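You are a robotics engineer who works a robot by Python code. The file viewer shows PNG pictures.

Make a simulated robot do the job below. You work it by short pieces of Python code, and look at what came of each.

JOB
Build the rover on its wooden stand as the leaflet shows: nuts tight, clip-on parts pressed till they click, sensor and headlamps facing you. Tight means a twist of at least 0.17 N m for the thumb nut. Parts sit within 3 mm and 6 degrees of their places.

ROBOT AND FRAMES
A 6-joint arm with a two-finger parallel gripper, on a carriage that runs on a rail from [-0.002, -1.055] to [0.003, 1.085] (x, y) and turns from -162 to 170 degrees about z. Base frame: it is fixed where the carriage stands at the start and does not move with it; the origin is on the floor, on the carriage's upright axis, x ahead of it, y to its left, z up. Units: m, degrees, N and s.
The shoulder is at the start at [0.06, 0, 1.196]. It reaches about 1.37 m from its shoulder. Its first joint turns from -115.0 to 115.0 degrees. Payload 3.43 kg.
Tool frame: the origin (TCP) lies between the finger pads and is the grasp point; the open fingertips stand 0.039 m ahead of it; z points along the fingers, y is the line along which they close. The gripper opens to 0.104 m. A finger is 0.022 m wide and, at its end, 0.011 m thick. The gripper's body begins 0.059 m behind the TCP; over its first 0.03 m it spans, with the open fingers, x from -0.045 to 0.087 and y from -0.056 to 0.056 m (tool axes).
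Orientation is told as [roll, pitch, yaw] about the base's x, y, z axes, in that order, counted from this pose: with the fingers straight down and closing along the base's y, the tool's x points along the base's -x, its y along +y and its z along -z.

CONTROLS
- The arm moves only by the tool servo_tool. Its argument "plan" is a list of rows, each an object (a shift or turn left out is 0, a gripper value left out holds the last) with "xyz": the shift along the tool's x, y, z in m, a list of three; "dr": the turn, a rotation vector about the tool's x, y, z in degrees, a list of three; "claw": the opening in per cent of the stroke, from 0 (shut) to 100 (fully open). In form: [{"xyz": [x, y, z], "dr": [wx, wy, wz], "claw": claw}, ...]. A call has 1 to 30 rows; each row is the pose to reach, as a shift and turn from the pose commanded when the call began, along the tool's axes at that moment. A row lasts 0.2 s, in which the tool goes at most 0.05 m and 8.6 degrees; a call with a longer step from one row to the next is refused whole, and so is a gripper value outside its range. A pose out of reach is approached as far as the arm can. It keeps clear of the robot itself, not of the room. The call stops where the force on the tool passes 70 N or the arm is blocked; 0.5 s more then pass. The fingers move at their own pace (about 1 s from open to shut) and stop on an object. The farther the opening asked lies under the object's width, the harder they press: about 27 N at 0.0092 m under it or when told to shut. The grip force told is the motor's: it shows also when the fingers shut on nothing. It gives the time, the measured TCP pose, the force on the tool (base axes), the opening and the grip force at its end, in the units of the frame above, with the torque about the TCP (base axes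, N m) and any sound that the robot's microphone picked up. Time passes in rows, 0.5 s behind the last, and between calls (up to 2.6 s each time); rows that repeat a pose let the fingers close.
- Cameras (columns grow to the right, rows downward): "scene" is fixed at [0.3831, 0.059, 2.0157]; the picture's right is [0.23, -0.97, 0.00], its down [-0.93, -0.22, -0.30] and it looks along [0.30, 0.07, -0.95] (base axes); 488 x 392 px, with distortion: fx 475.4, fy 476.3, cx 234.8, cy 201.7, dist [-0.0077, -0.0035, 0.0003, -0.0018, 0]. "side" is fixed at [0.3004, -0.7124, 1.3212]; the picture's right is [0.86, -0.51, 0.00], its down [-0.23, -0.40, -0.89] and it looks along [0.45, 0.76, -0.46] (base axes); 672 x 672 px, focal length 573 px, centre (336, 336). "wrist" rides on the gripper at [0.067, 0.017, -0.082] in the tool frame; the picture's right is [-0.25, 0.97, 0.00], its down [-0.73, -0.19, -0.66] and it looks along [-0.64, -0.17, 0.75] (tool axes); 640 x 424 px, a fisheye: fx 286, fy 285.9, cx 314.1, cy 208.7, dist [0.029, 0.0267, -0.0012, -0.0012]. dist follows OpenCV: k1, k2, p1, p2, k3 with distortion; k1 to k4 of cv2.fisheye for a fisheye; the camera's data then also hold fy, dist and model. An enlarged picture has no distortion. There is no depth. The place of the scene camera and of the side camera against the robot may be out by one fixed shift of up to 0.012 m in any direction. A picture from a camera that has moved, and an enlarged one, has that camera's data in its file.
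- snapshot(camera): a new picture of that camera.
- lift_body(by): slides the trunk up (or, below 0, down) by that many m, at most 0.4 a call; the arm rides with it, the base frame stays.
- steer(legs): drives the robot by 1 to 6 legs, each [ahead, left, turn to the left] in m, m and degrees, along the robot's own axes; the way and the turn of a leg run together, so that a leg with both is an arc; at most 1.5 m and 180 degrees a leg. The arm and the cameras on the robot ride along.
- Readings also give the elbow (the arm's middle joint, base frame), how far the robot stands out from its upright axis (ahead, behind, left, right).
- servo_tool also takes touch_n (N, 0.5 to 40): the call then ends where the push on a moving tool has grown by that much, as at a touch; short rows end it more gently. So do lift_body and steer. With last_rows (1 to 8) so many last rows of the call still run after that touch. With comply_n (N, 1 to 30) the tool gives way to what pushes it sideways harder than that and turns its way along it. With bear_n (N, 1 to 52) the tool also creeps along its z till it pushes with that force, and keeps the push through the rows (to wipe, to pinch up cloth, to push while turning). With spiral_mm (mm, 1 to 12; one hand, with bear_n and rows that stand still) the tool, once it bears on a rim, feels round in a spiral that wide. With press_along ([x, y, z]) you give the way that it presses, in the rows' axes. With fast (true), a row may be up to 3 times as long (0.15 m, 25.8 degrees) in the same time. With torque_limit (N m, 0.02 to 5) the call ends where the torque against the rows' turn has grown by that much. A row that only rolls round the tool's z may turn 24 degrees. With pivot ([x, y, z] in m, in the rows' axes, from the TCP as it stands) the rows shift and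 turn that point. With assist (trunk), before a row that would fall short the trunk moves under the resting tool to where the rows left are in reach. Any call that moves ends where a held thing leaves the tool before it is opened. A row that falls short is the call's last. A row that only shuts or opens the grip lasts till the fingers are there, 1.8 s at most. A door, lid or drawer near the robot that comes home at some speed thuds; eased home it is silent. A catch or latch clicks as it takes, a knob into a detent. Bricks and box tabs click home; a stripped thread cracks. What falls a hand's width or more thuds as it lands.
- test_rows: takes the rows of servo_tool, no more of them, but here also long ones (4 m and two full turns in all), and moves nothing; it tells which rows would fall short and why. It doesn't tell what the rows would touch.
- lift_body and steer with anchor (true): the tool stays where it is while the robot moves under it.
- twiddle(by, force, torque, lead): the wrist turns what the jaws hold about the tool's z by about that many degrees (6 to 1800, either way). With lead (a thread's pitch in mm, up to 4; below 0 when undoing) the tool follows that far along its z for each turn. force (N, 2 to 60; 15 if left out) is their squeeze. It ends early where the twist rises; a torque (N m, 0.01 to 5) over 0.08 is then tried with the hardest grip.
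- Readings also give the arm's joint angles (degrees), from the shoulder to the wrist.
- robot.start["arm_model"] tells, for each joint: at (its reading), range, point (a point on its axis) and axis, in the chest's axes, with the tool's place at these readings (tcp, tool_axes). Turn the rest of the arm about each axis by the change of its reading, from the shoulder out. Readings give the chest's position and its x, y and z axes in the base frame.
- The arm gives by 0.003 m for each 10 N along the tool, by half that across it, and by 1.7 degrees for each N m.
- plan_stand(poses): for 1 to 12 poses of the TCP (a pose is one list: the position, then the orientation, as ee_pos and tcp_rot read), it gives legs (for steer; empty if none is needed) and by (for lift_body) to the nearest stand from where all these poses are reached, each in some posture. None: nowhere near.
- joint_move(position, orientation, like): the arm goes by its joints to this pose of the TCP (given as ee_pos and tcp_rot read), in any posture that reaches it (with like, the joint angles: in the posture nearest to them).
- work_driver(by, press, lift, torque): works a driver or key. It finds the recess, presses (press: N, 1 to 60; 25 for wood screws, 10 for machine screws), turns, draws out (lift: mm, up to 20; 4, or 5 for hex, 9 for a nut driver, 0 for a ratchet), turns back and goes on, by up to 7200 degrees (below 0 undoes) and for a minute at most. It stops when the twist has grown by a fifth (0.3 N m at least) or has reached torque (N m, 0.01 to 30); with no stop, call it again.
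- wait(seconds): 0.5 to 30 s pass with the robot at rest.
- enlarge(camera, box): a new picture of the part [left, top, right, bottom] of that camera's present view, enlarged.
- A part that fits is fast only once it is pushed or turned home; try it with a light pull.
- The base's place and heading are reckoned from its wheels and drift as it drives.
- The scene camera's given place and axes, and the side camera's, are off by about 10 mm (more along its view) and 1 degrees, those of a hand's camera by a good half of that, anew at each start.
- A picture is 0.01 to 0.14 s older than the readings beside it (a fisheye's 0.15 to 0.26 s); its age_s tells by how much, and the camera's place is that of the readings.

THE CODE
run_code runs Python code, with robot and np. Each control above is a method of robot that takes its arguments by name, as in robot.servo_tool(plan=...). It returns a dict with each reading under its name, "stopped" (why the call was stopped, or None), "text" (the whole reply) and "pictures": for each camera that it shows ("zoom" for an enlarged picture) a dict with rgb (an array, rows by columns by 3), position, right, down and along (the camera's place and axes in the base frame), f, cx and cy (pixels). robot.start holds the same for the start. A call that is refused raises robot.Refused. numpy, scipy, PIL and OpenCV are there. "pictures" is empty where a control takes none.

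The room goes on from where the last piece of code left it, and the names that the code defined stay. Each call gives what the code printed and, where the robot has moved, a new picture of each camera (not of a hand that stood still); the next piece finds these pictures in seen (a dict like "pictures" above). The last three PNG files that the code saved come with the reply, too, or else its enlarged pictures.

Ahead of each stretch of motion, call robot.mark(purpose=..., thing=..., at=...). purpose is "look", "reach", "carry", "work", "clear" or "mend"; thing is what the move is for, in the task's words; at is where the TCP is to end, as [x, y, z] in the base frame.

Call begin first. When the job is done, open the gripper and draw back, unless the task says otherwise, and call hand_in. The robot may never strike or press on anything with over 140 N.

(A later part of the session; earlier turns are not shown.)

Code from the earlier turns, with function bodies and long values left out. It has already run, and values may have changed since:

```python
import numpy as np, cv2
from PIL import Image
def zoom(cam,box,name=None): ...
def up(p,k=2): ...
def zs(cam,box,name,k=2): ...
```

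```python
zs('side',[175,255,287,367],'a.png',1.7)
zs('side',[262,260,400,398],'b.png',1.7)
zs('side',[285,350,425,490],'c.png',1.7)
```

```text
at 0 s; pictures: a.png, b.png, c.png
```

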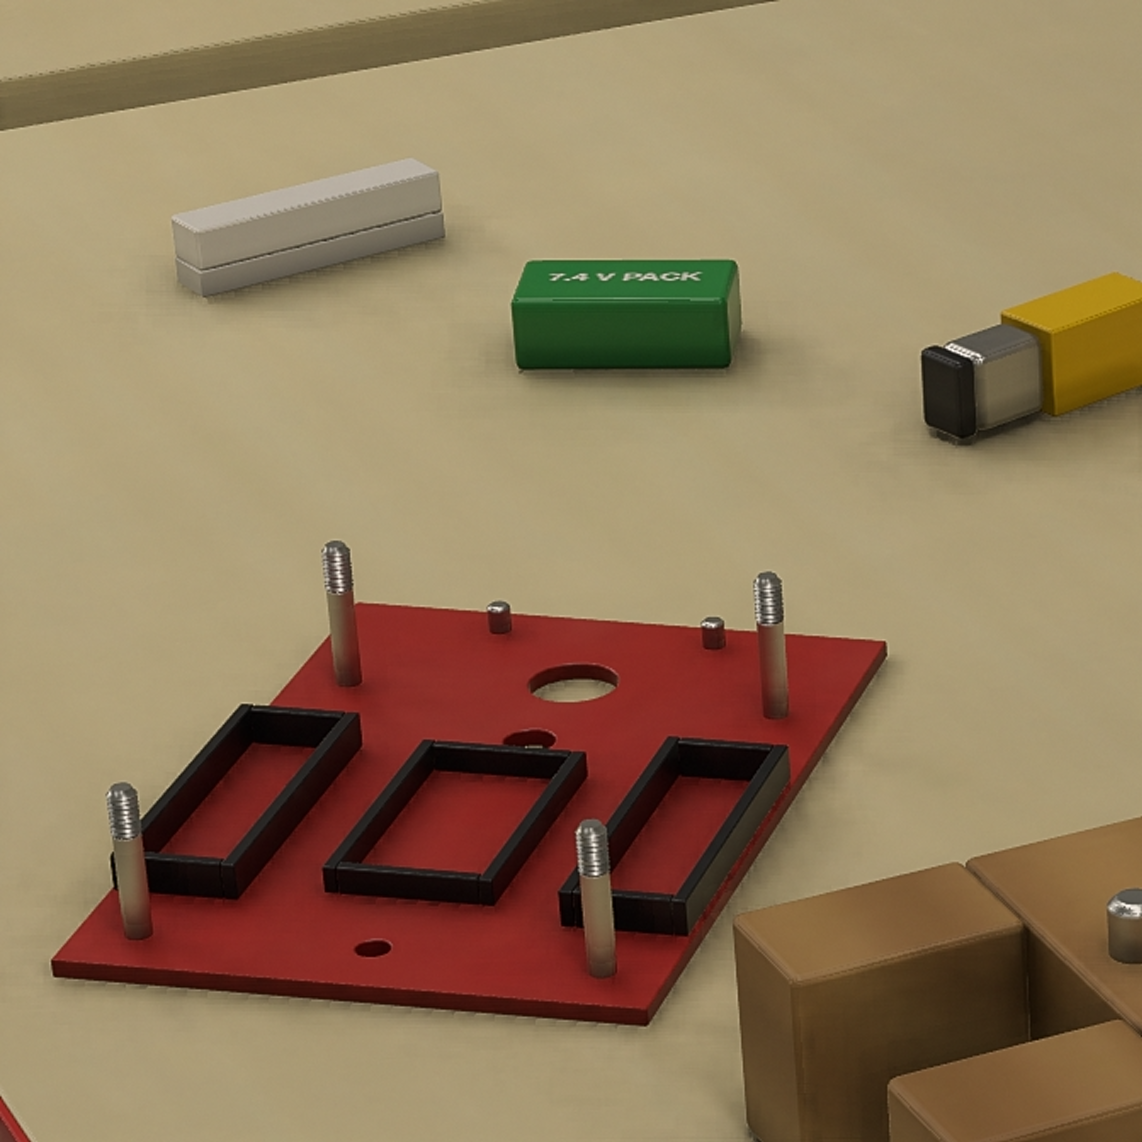

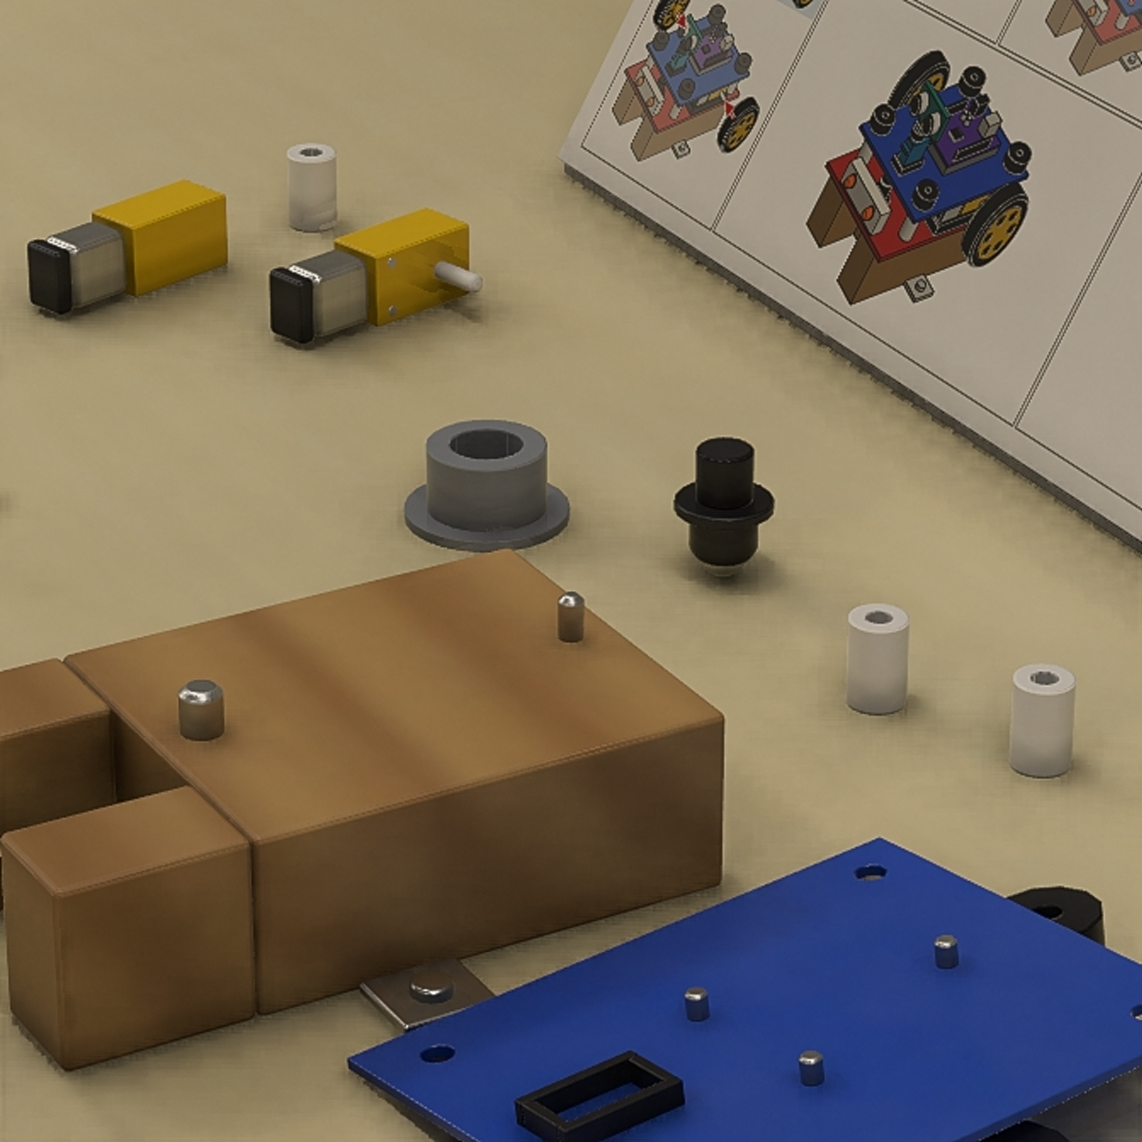

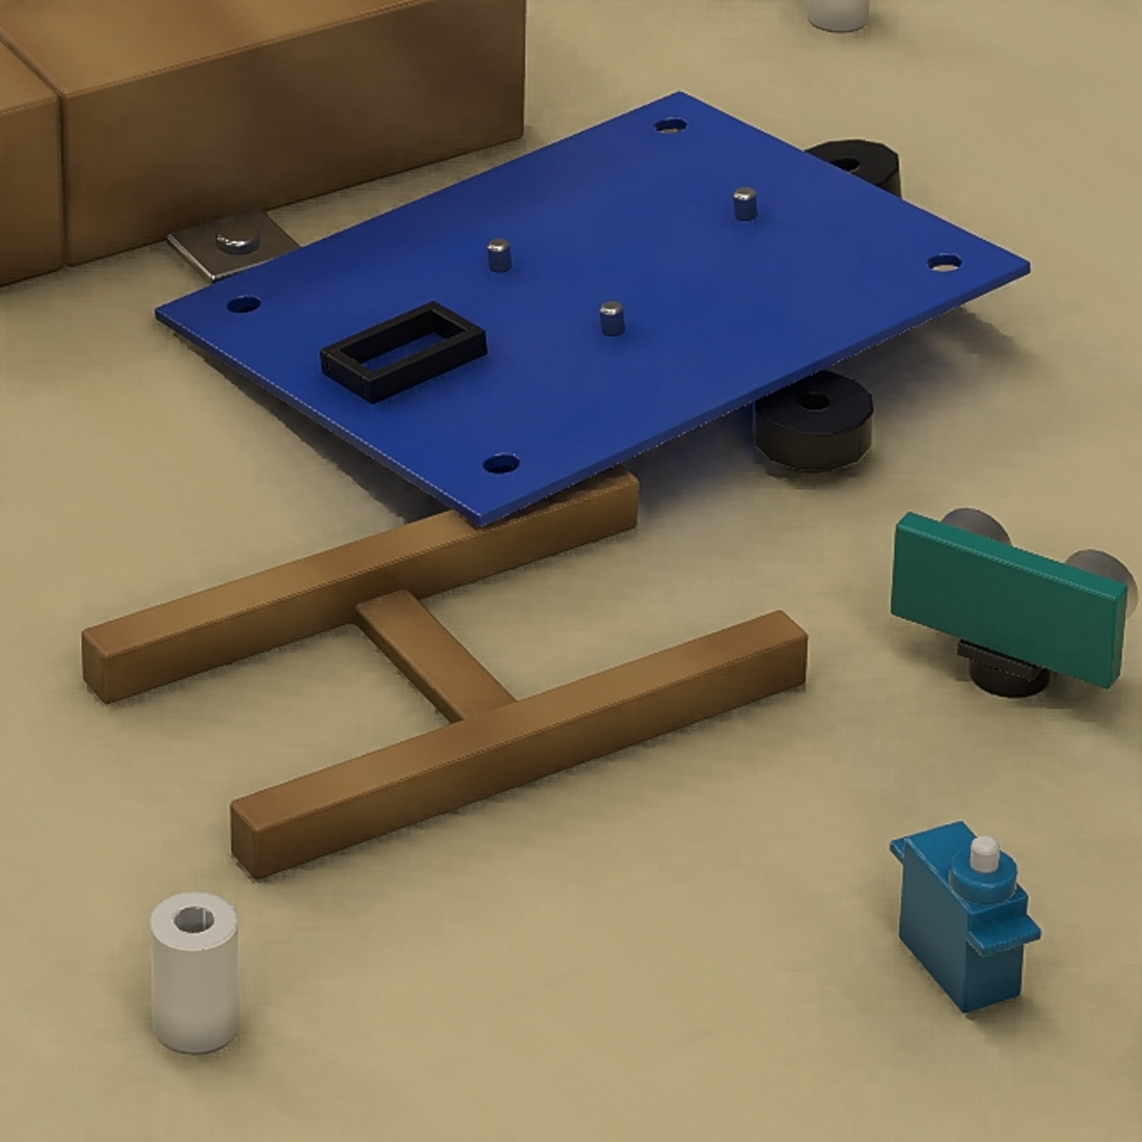

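```python
zs('side',[330,450,495,560],'a.png',1.7)
zs('side',[530,350,642,462],'b.png',1.7)
zs('scene',[345,90,426,155],'c.png',2.5)
```

```text
at 0 s; pictures: a.png, b.png, c.png
```

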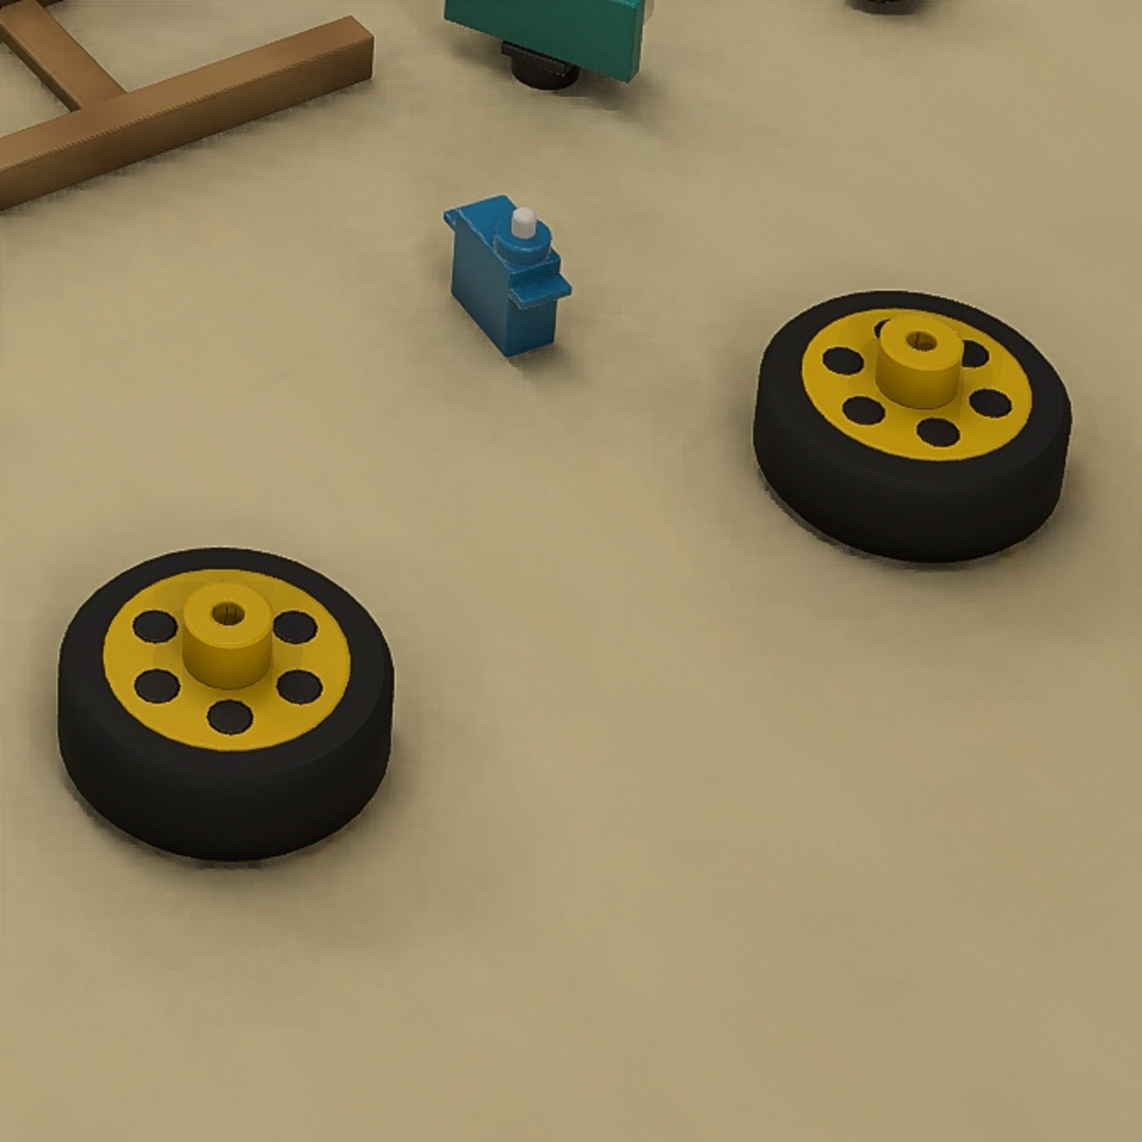

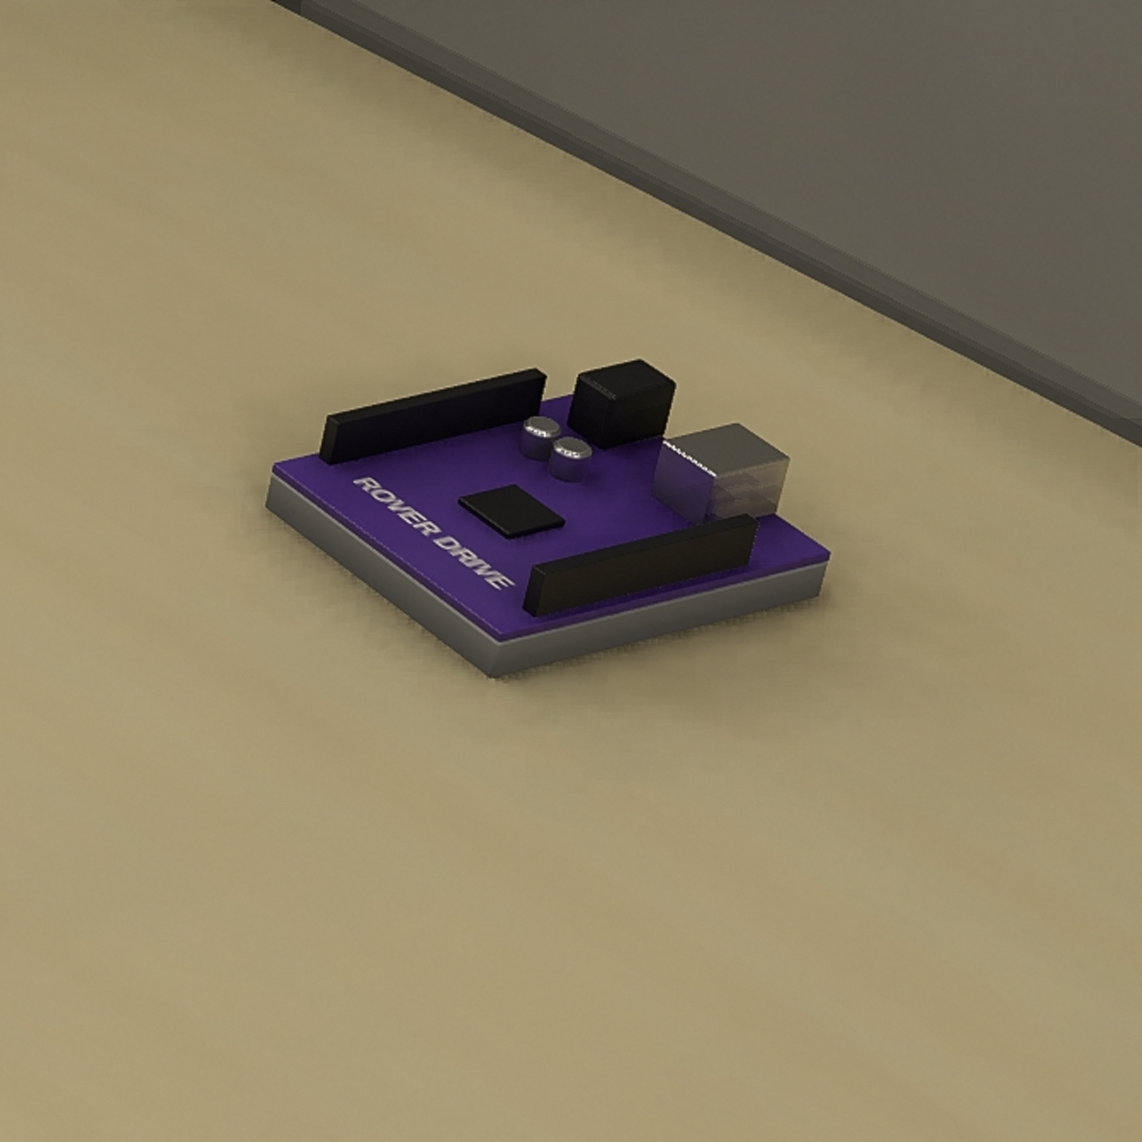

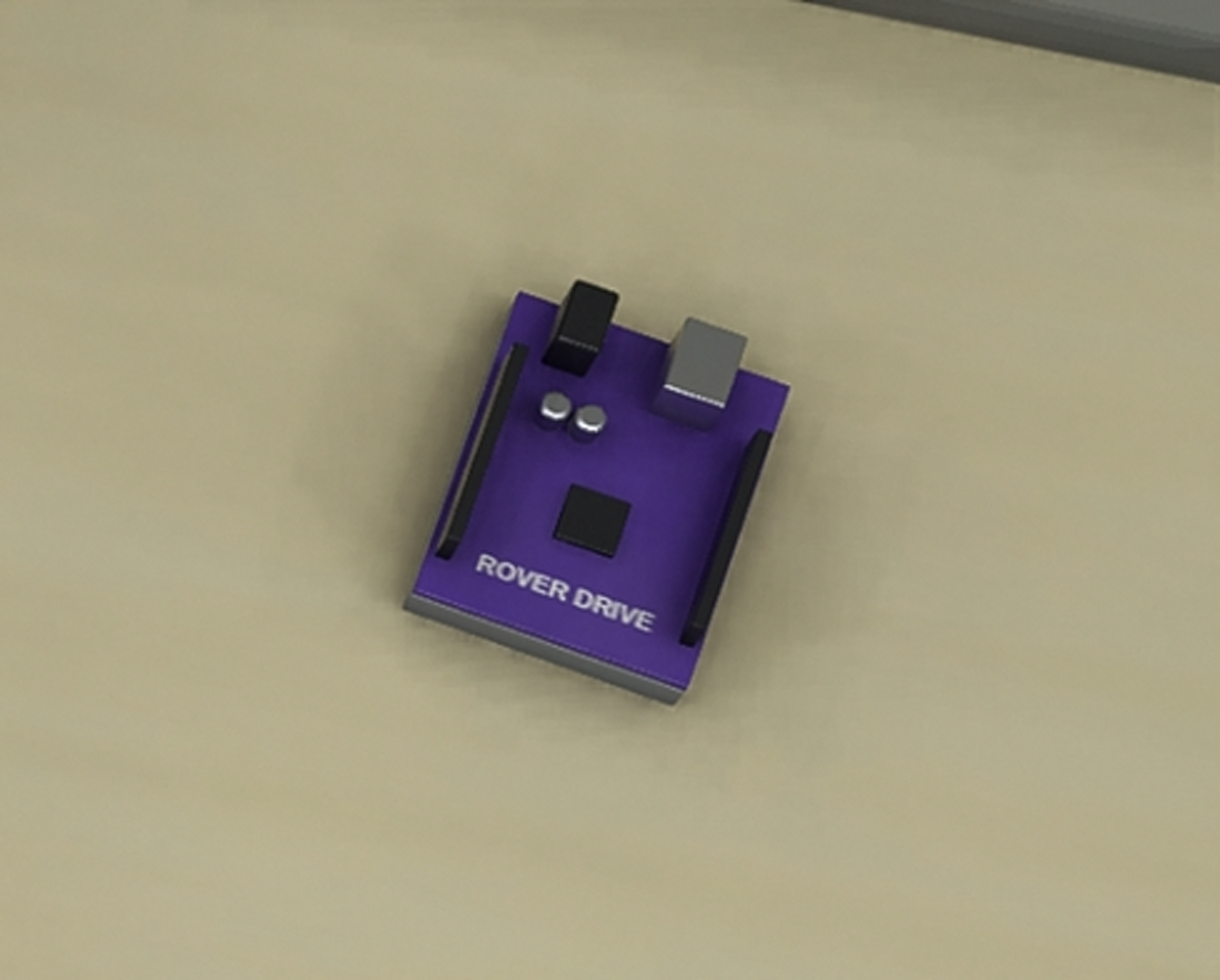

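```python
zs('scene',[325,195,406,260],'a.png',2.5)
zs('scene',[325,250,406,315],'b.png',2.5)
zs('side',[370,385,482,497],'c.png',1.7)
```

```text
at 0 s; pictures: a.png, b.png, c.png
```

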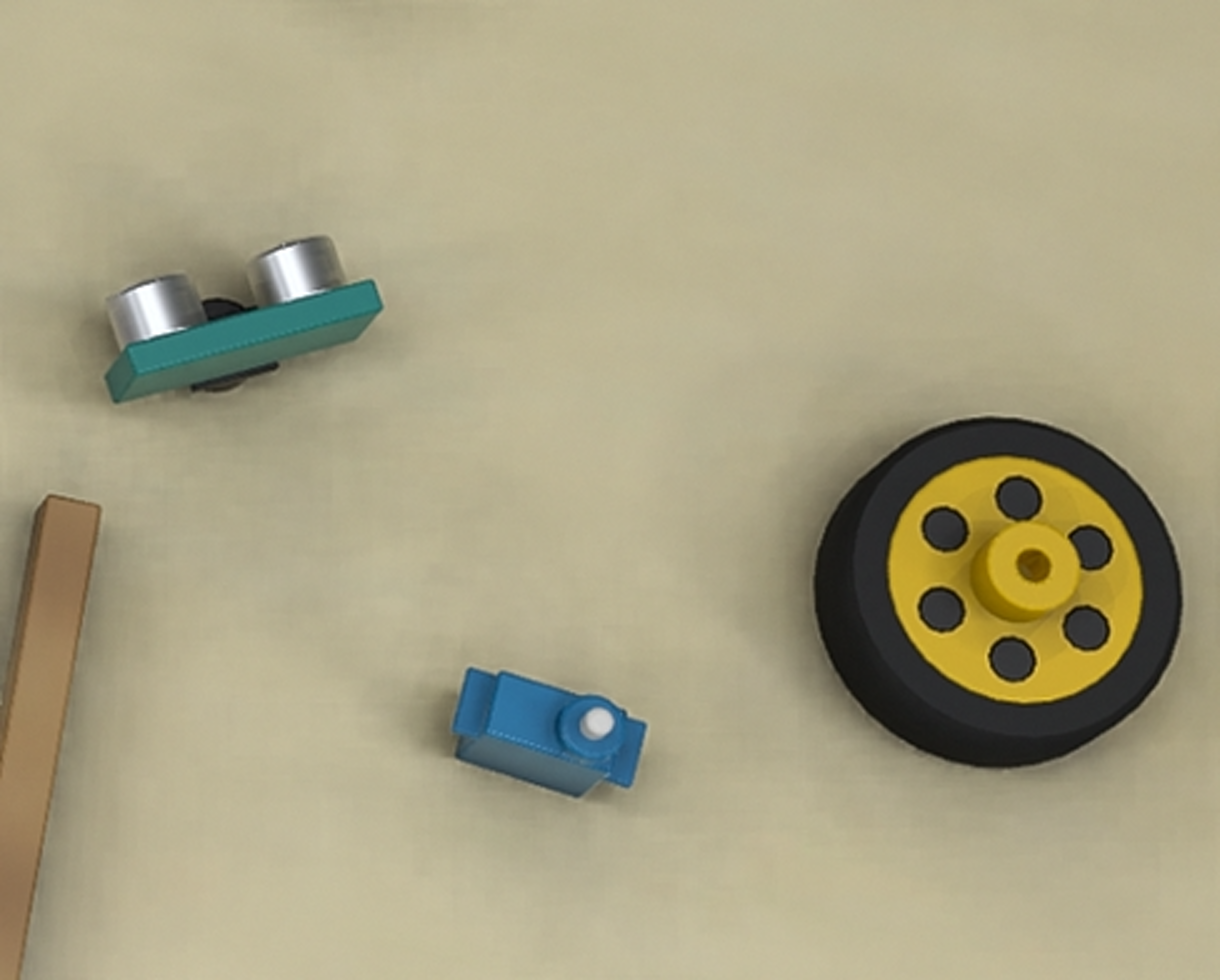

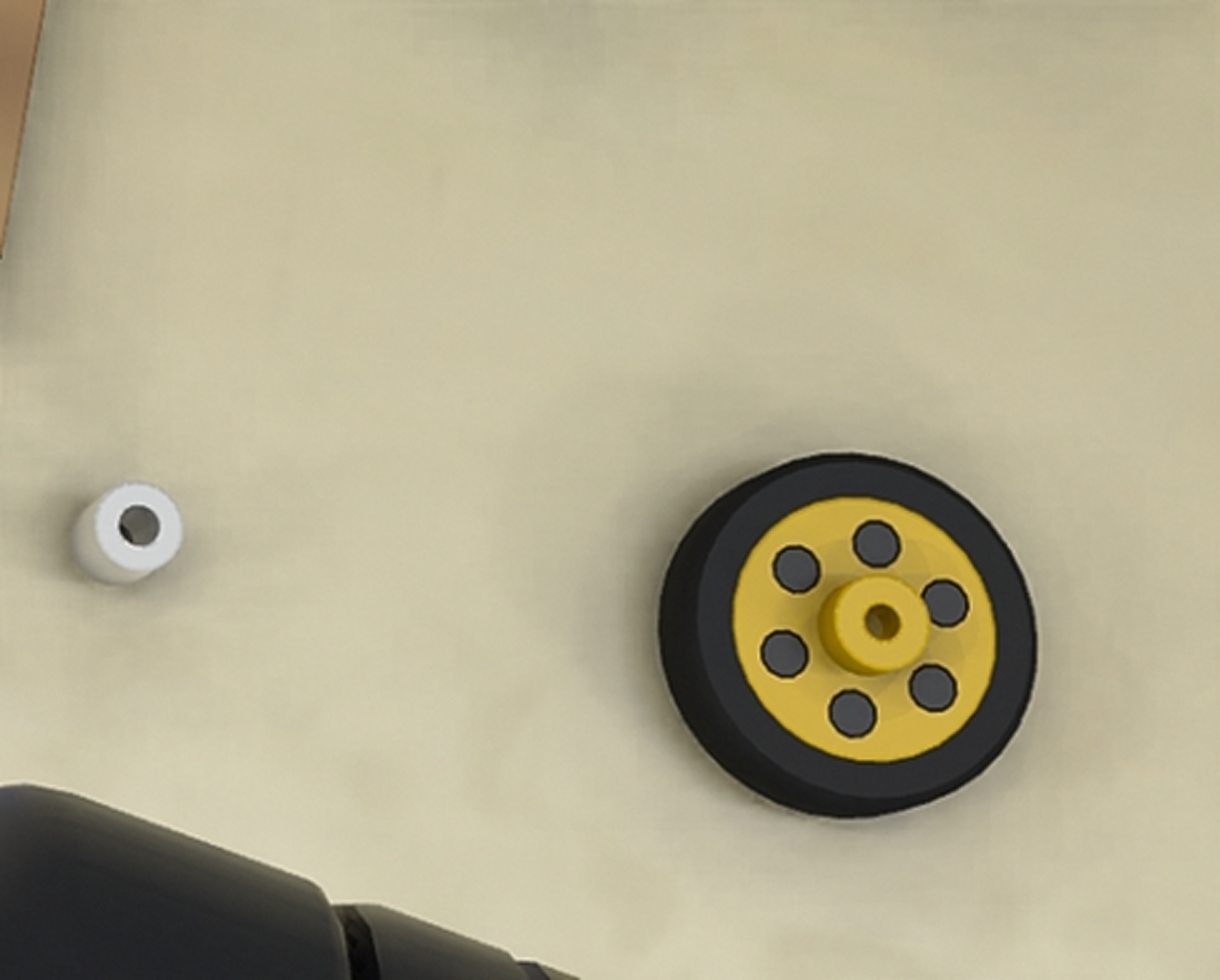

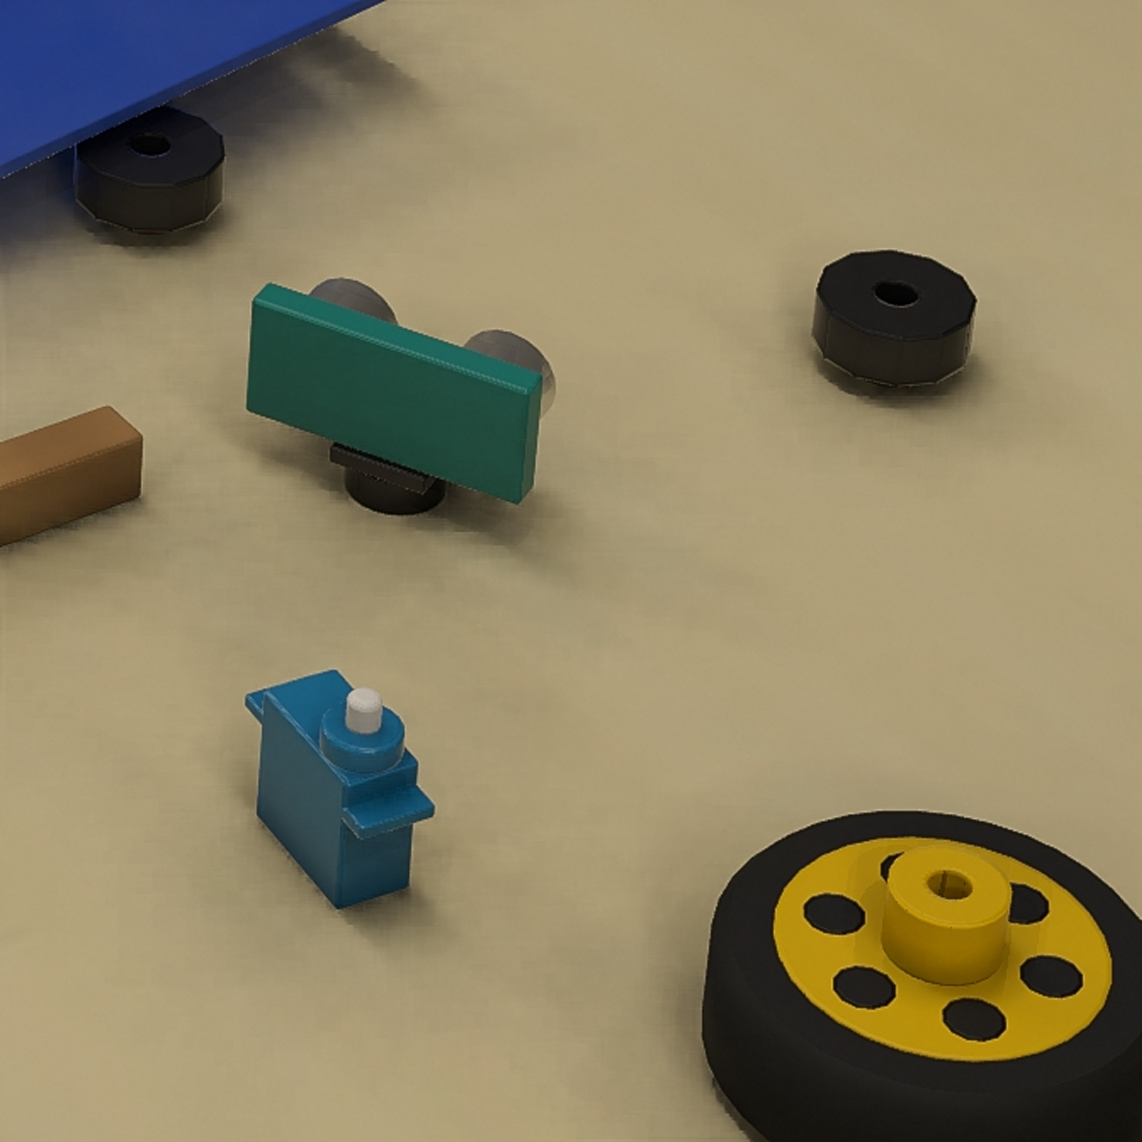

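```python
from scipy.spatial.transform import Rotation as Rot, Slerp
from scipy.optimize import least_squares
import pickle
np.set_printoptions(precision=4,suppress=True,linewidth=150)
R0=np.diag([-1.,1,-1])
def rpy2R(a): return Rot.from_euler('xyz',a,degrees=True).as_matrix()@R0
def R2rpy(R): return Rot.from_matrix(R@R0).as_euler('xyz',degrees=True)
last=robot.start
def pose(r=None):
    r=r or last
    return np.array(r['ee_pos']),rpy2R(r['tcp_rot'])
PICS={}
def Z(name,cam,box,k=None,save=None):
    p=dict(zoom(cam,box)); p['cam']=cam
    p['k']=k or {'scene':2.5,'side':1.7,'wrist':2}[cam]
    p['tcp']=pose(); PICS[name]=p
    if save: Image.fromarray(up(p,p['k'])).save(save)
    return p
Z('sA','scene',[115,180,205,270]);Z('sB','scene',[200,170,290,255]);Z('sC','scene',[255,165,365,295])
Z('sD','scene',[35,130,116,195]);Z('sE','scene',[105,112,186,177]);Z('sF','scene',[183,125,273,190])
Z('sG','scene',[345,90,426,155]);Z('sH','scene',[325,195,406,260]);Z('sI','scene',[325,250,406,315])
Z('dA','side',[175,255,287,367]);Z('dB','side',[262,260,400,398]);Z('dC','side',[285,350,425,490])
Z('dD','side',[330,450,495,560]);Z('dE','side',[530,350,642,462]);Z('dF','side',[370,385,482,497])
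OBS=[]
def ob(pic,**kw):
    for n,uv in kw.items(): OBS.append((pic,n,np.array(uv,float)))
ob('sA',rc1=(184,384),rc2=(580,102),rc3=(982,625),rc4=(582,923),rs1=(289,444),rs2=(610,212),rs3=(894,583),rs4=(570,825),rp1=(317,319),rp2=(478,205),rh1=(455,339),rh2=(522,428),rh3=(746,725))
ob('dA',rc1=(357,603),rc2=(887,642),rc3=(649,1009),rc4=(52,962),rs1=(336,545),rs2=(767,576),rs3=(592,824),rs4=(121,787),rp1=(499,604),rp2=(713,620),rh1=(574,682),rh2=(530,740),rh3=(373,948))
ob('sB',pinA=(485,566),pinB=(577,177),stFR=(799,190),stFL=(378,100),stNR=(645,869),stNL=(210,772),scrR=(769,581),bh1=(924,173),bh4=(868,657),bc1=(877,117),bc4=(807,714),bp1=(1116,249),bp2=(1007,457),bp3=(1180,474))
ob('dB',pinA=(201,686),pinB=(571,596),stFR=(725,715),stFL=(508,547),stNR=(58,895),scrR=(432,984),bh1=(871,872),bh4=(437,1053),bc1=(879,838),bc4=(349,1059),bp1=(946,939),bp2=(696,991),bp3=(811,1055),sp1=(311,152),sp2=(879,617),sp3=(1044,678),cas=(725,450),ring=(486,445))
ob('sE',sp1=(324,188));ob('sF',sp2=(850,487),sp3=(1091,460),cas=(472,361),ring=(145,491),pinB=(802,864))
ob('sC',bh1=(324,150),bh2=(586,174),bh3=(555,494),bh4=(288,466),bc1=(294,114),bc2=(627,143),bc3=(589,539),bc4=(248,503),nut1=(910,168),nut2=(617,317),nut4=(261,840),sp4=(792,904))
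ob('dC',bh1=(670,124),bh2=(944,262),bh3=(501,463),bh4=(243,304),bc1=(679,92),bc2=(1030,262),bc3=(481,516),bc4=(155,311),nut2=(814,401),sp4=(194,919),srv=(985,842))
ob('sH',srv=(598,720),wh2=(1033,565));ob('sI',sp4=(139,525),wh1=(882,621))
ob('dD',wh1=(227,613),wh2=(921,341),srv=(524,213));ob('dF',nut1=(896,293),nut2=(150,144),srv=(365,695),wh2=(950,884))
ob('sG',pb1=(519,292),pb2=(790,386),pb3=(686,686),pb4=(413,591));ob('dE',pb2=(830,554),pb3=(500,637),pb4=(273,464))
ob('sD',lb1=(237,517),lb2=(306,519),lb3=(244,868),lb4=(171,863));ob('dA',lb1=(414,158),lb2=(439,171),lb3=(196,231),lb4=(172,216))
CAL={'scene':np.zeros(6),'side':np.zeros(6),'wrist':np.zeros(6)}
def campose(p,cal=None):
    cal=cal or CAL
    C=np.array(p['position']);M=np.stack([p['right'],p['down'],p['along']],1)
    c=cal[p['cam']]; dR=Rot.from_rotvec(c[3:]).as_matrix()
    if p['cam']=='wrist':
        t,R=p['tcp']; C=C+R@c[:3]; M=R@dR@R.T@M
        d=p.get('dp')
        if d is not None:
            Q=Rot.from_rotvec(d[3:]).as_matrix(); C=t+d[:3]+Q@(C-t); M=Q@M
        return C,M
    return C+c[:3],dR@M
def ray(p,uv,cal=None):
    if isinstance(p,str):p=PICS[p]
    C,M=campose(p,cal);k=p['k']
    d=M@np.array([(uv[0]/k-p['cx'])/p['f'],(uv[1]/k-p['cy'])/p['f'],1]);return C,d/np.linalg.norm(d)
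def proj(p,X,cal=None):
    if isinstance(p,str):p=PICS[p]
    C,M=campose(p,cal);q=(np.asarray(X)-C)@M
    return np.stack([q[...,0]/q[...,2]*p['f']+p['cx'],q[...,1]/q[...,2]*p['f']+p['cy']],-1)*p['k']
def tri(rays):
    A=sum(np.eye(3)-np.outer(d,d) for C,d in rays);b=sum((np.eye(3)-np.outer(d,d))@C for C,d in rays)
    X=np.linalg.solve(A,b);return X,max(np.linalg.norm(np.cross(X-C,d)) for C,d in rays)
def onz(p,uv,z):
    C,d=ray(p,uv);return C+d*(z-C[2])/d[2]
names=list(dict.fromkeys(n for _,n,_ in OBS))
for n in names:
    rs=[ray(p,uv) for p,m,uv in OBS if m==n]
    if len({PICS[p]['cam'] for p,m,uv in OBS if m==n})>1:
        X,e=tri(rs);print(n,X,round(e*1000,1))
p=Z('w0a','wrist',[440,45,545,130],save='a.png');print({a:b for a,b in p.items() if a!='rgb'})
Z('w0b','wrist',[320,115,427,205],save='b.png');Z('w0c','wrist',[240,115,347,215],save='c.png')
```

```text
rc1 [0.6553 0.448  0.7596] 7.2
rc2 [0.7507 0.3726 0.7585] 7.5
rc3 [0.6405 0.2362 0.7634] 7.5
rc4 [0.5459 0.3113 0.7642] 7.6
rs1 [0.6396 0.4079 0.7935] 6.7
rs2 [0.7146 0.3487 0.7929] 7.4
rs3 [0.6389 0.255  0.7958] 7.4
rs4 [0.564  0.314  0.7968] 7.0
rp1 [0.6781 0.4187 0.766 ] 7.0
rp2 [0.7163 0.3881 0.7657] 7.3
rh1 [0.6822 0.3849 0.7602] 7.3
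rh2 [0.6635 0.3617 0.7611] 7.3
rh3 [0.6026 0.286  0.7637] 7.6
pinA [0.7008 0.1399 0.817 ] 7.6
pinB [0.8    0.1405 0.8149] 10.6
stFR [0.8097 0.0911 0.8031] 8.4
stFL [0.8094 0.1922 0.802 ] 8.2
stNR [0.6427 0.0892 0.8063] 8.1
scrR [0.726  0.0776 0.7645] 8.6
bh1 [0.833  0.0638 0.7688] 8.8
bh4 [0.713  0.051  0.7654] 8.9
bc1 [0.8447 0.0778 0.7672] 9.0
bc4 [0.6969 0.0619 0.7628] 8.9
bp1 [0.8207 0.0154 0.78  ] 8.7
bp2 [0.7653 0.0297 0.7763] 8.6
bp3 [ 0.7691 -0.0104  0.7809] 8.6
sp1 [0.917  0.5111 0.7723] 7.5
sp2 [0.8932 0.1533 0.7784] 8.5
sp3 [0.9103 0.1062 0.7786] 8.7
cas [0.898  0.2347 0.7895] 8.4
ring [0.8601 0.2956 0.7748] 8.2
bh2 [ 0.8419 -0.0307  0.7799] 8.9
bh3 [ 0.7219 -0.0432  0.7766] 8.8
bc2 [ 0.8561 -0.0426  0.782 ] 9.1
bc3 [ 0.7083 -0.0579  0.7774] 8.9
nut1 [ 0.8748 -0.1461  0.7711] 9.2
nut2 [ 0.7904 -0.0514  0.7721] 11.9
sp4 [ 0.5988 -0.1491  0.7888] 12.1
srv [ 0.7184 -0.2044  0.7922] 13.4
wh2 [ 0.7658 -0.275   0.7909] 12.1
wh1 [ 0.6077 -0.2717  0.7959] 9.5
pb2 [ 1.1331 -0.248   0.7609] 9.5
pb3 [ 1.0634 -0.2369  0.7619] 9.4
pb4 [ 1.0713 -0.1828  0.7623] 9.2
lb1 [0.7526 0.6833 0.7673] 5.7
lb2 [0.7549 0.6705 0.7676] 5.8
lb3 [0.6861 0.6569 0.7695] 5.9
lb4 [0.6841 0.6704 0.7693] 5.8
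{'position': array([ 0.3278, -0.0188,  1.3976]), 'right': array([ 0.3686,  0.9296, -0.002 ]), 'down': array([ 0.7044, -0.2779,  0.6531]), 'along': array([ 0.6065, -0.242 , -0.7572]), 'f': 979.8, 'cx': -469.4, 'cy': 859.8, 'age_s': 0.184, 'cam': 'wrist', 'k': 2, 'tcp': (array([ 0.3915, -0.0445,  1.3144]), array([[-0.9925,  0.1219, -0.0054],
       [ 0.1219,  0.9925, -0.0011],
       [ 0.0052, -0.0017, -1.    ]]))}
at 0 s; pictures: a.png, b.png, c.png
```

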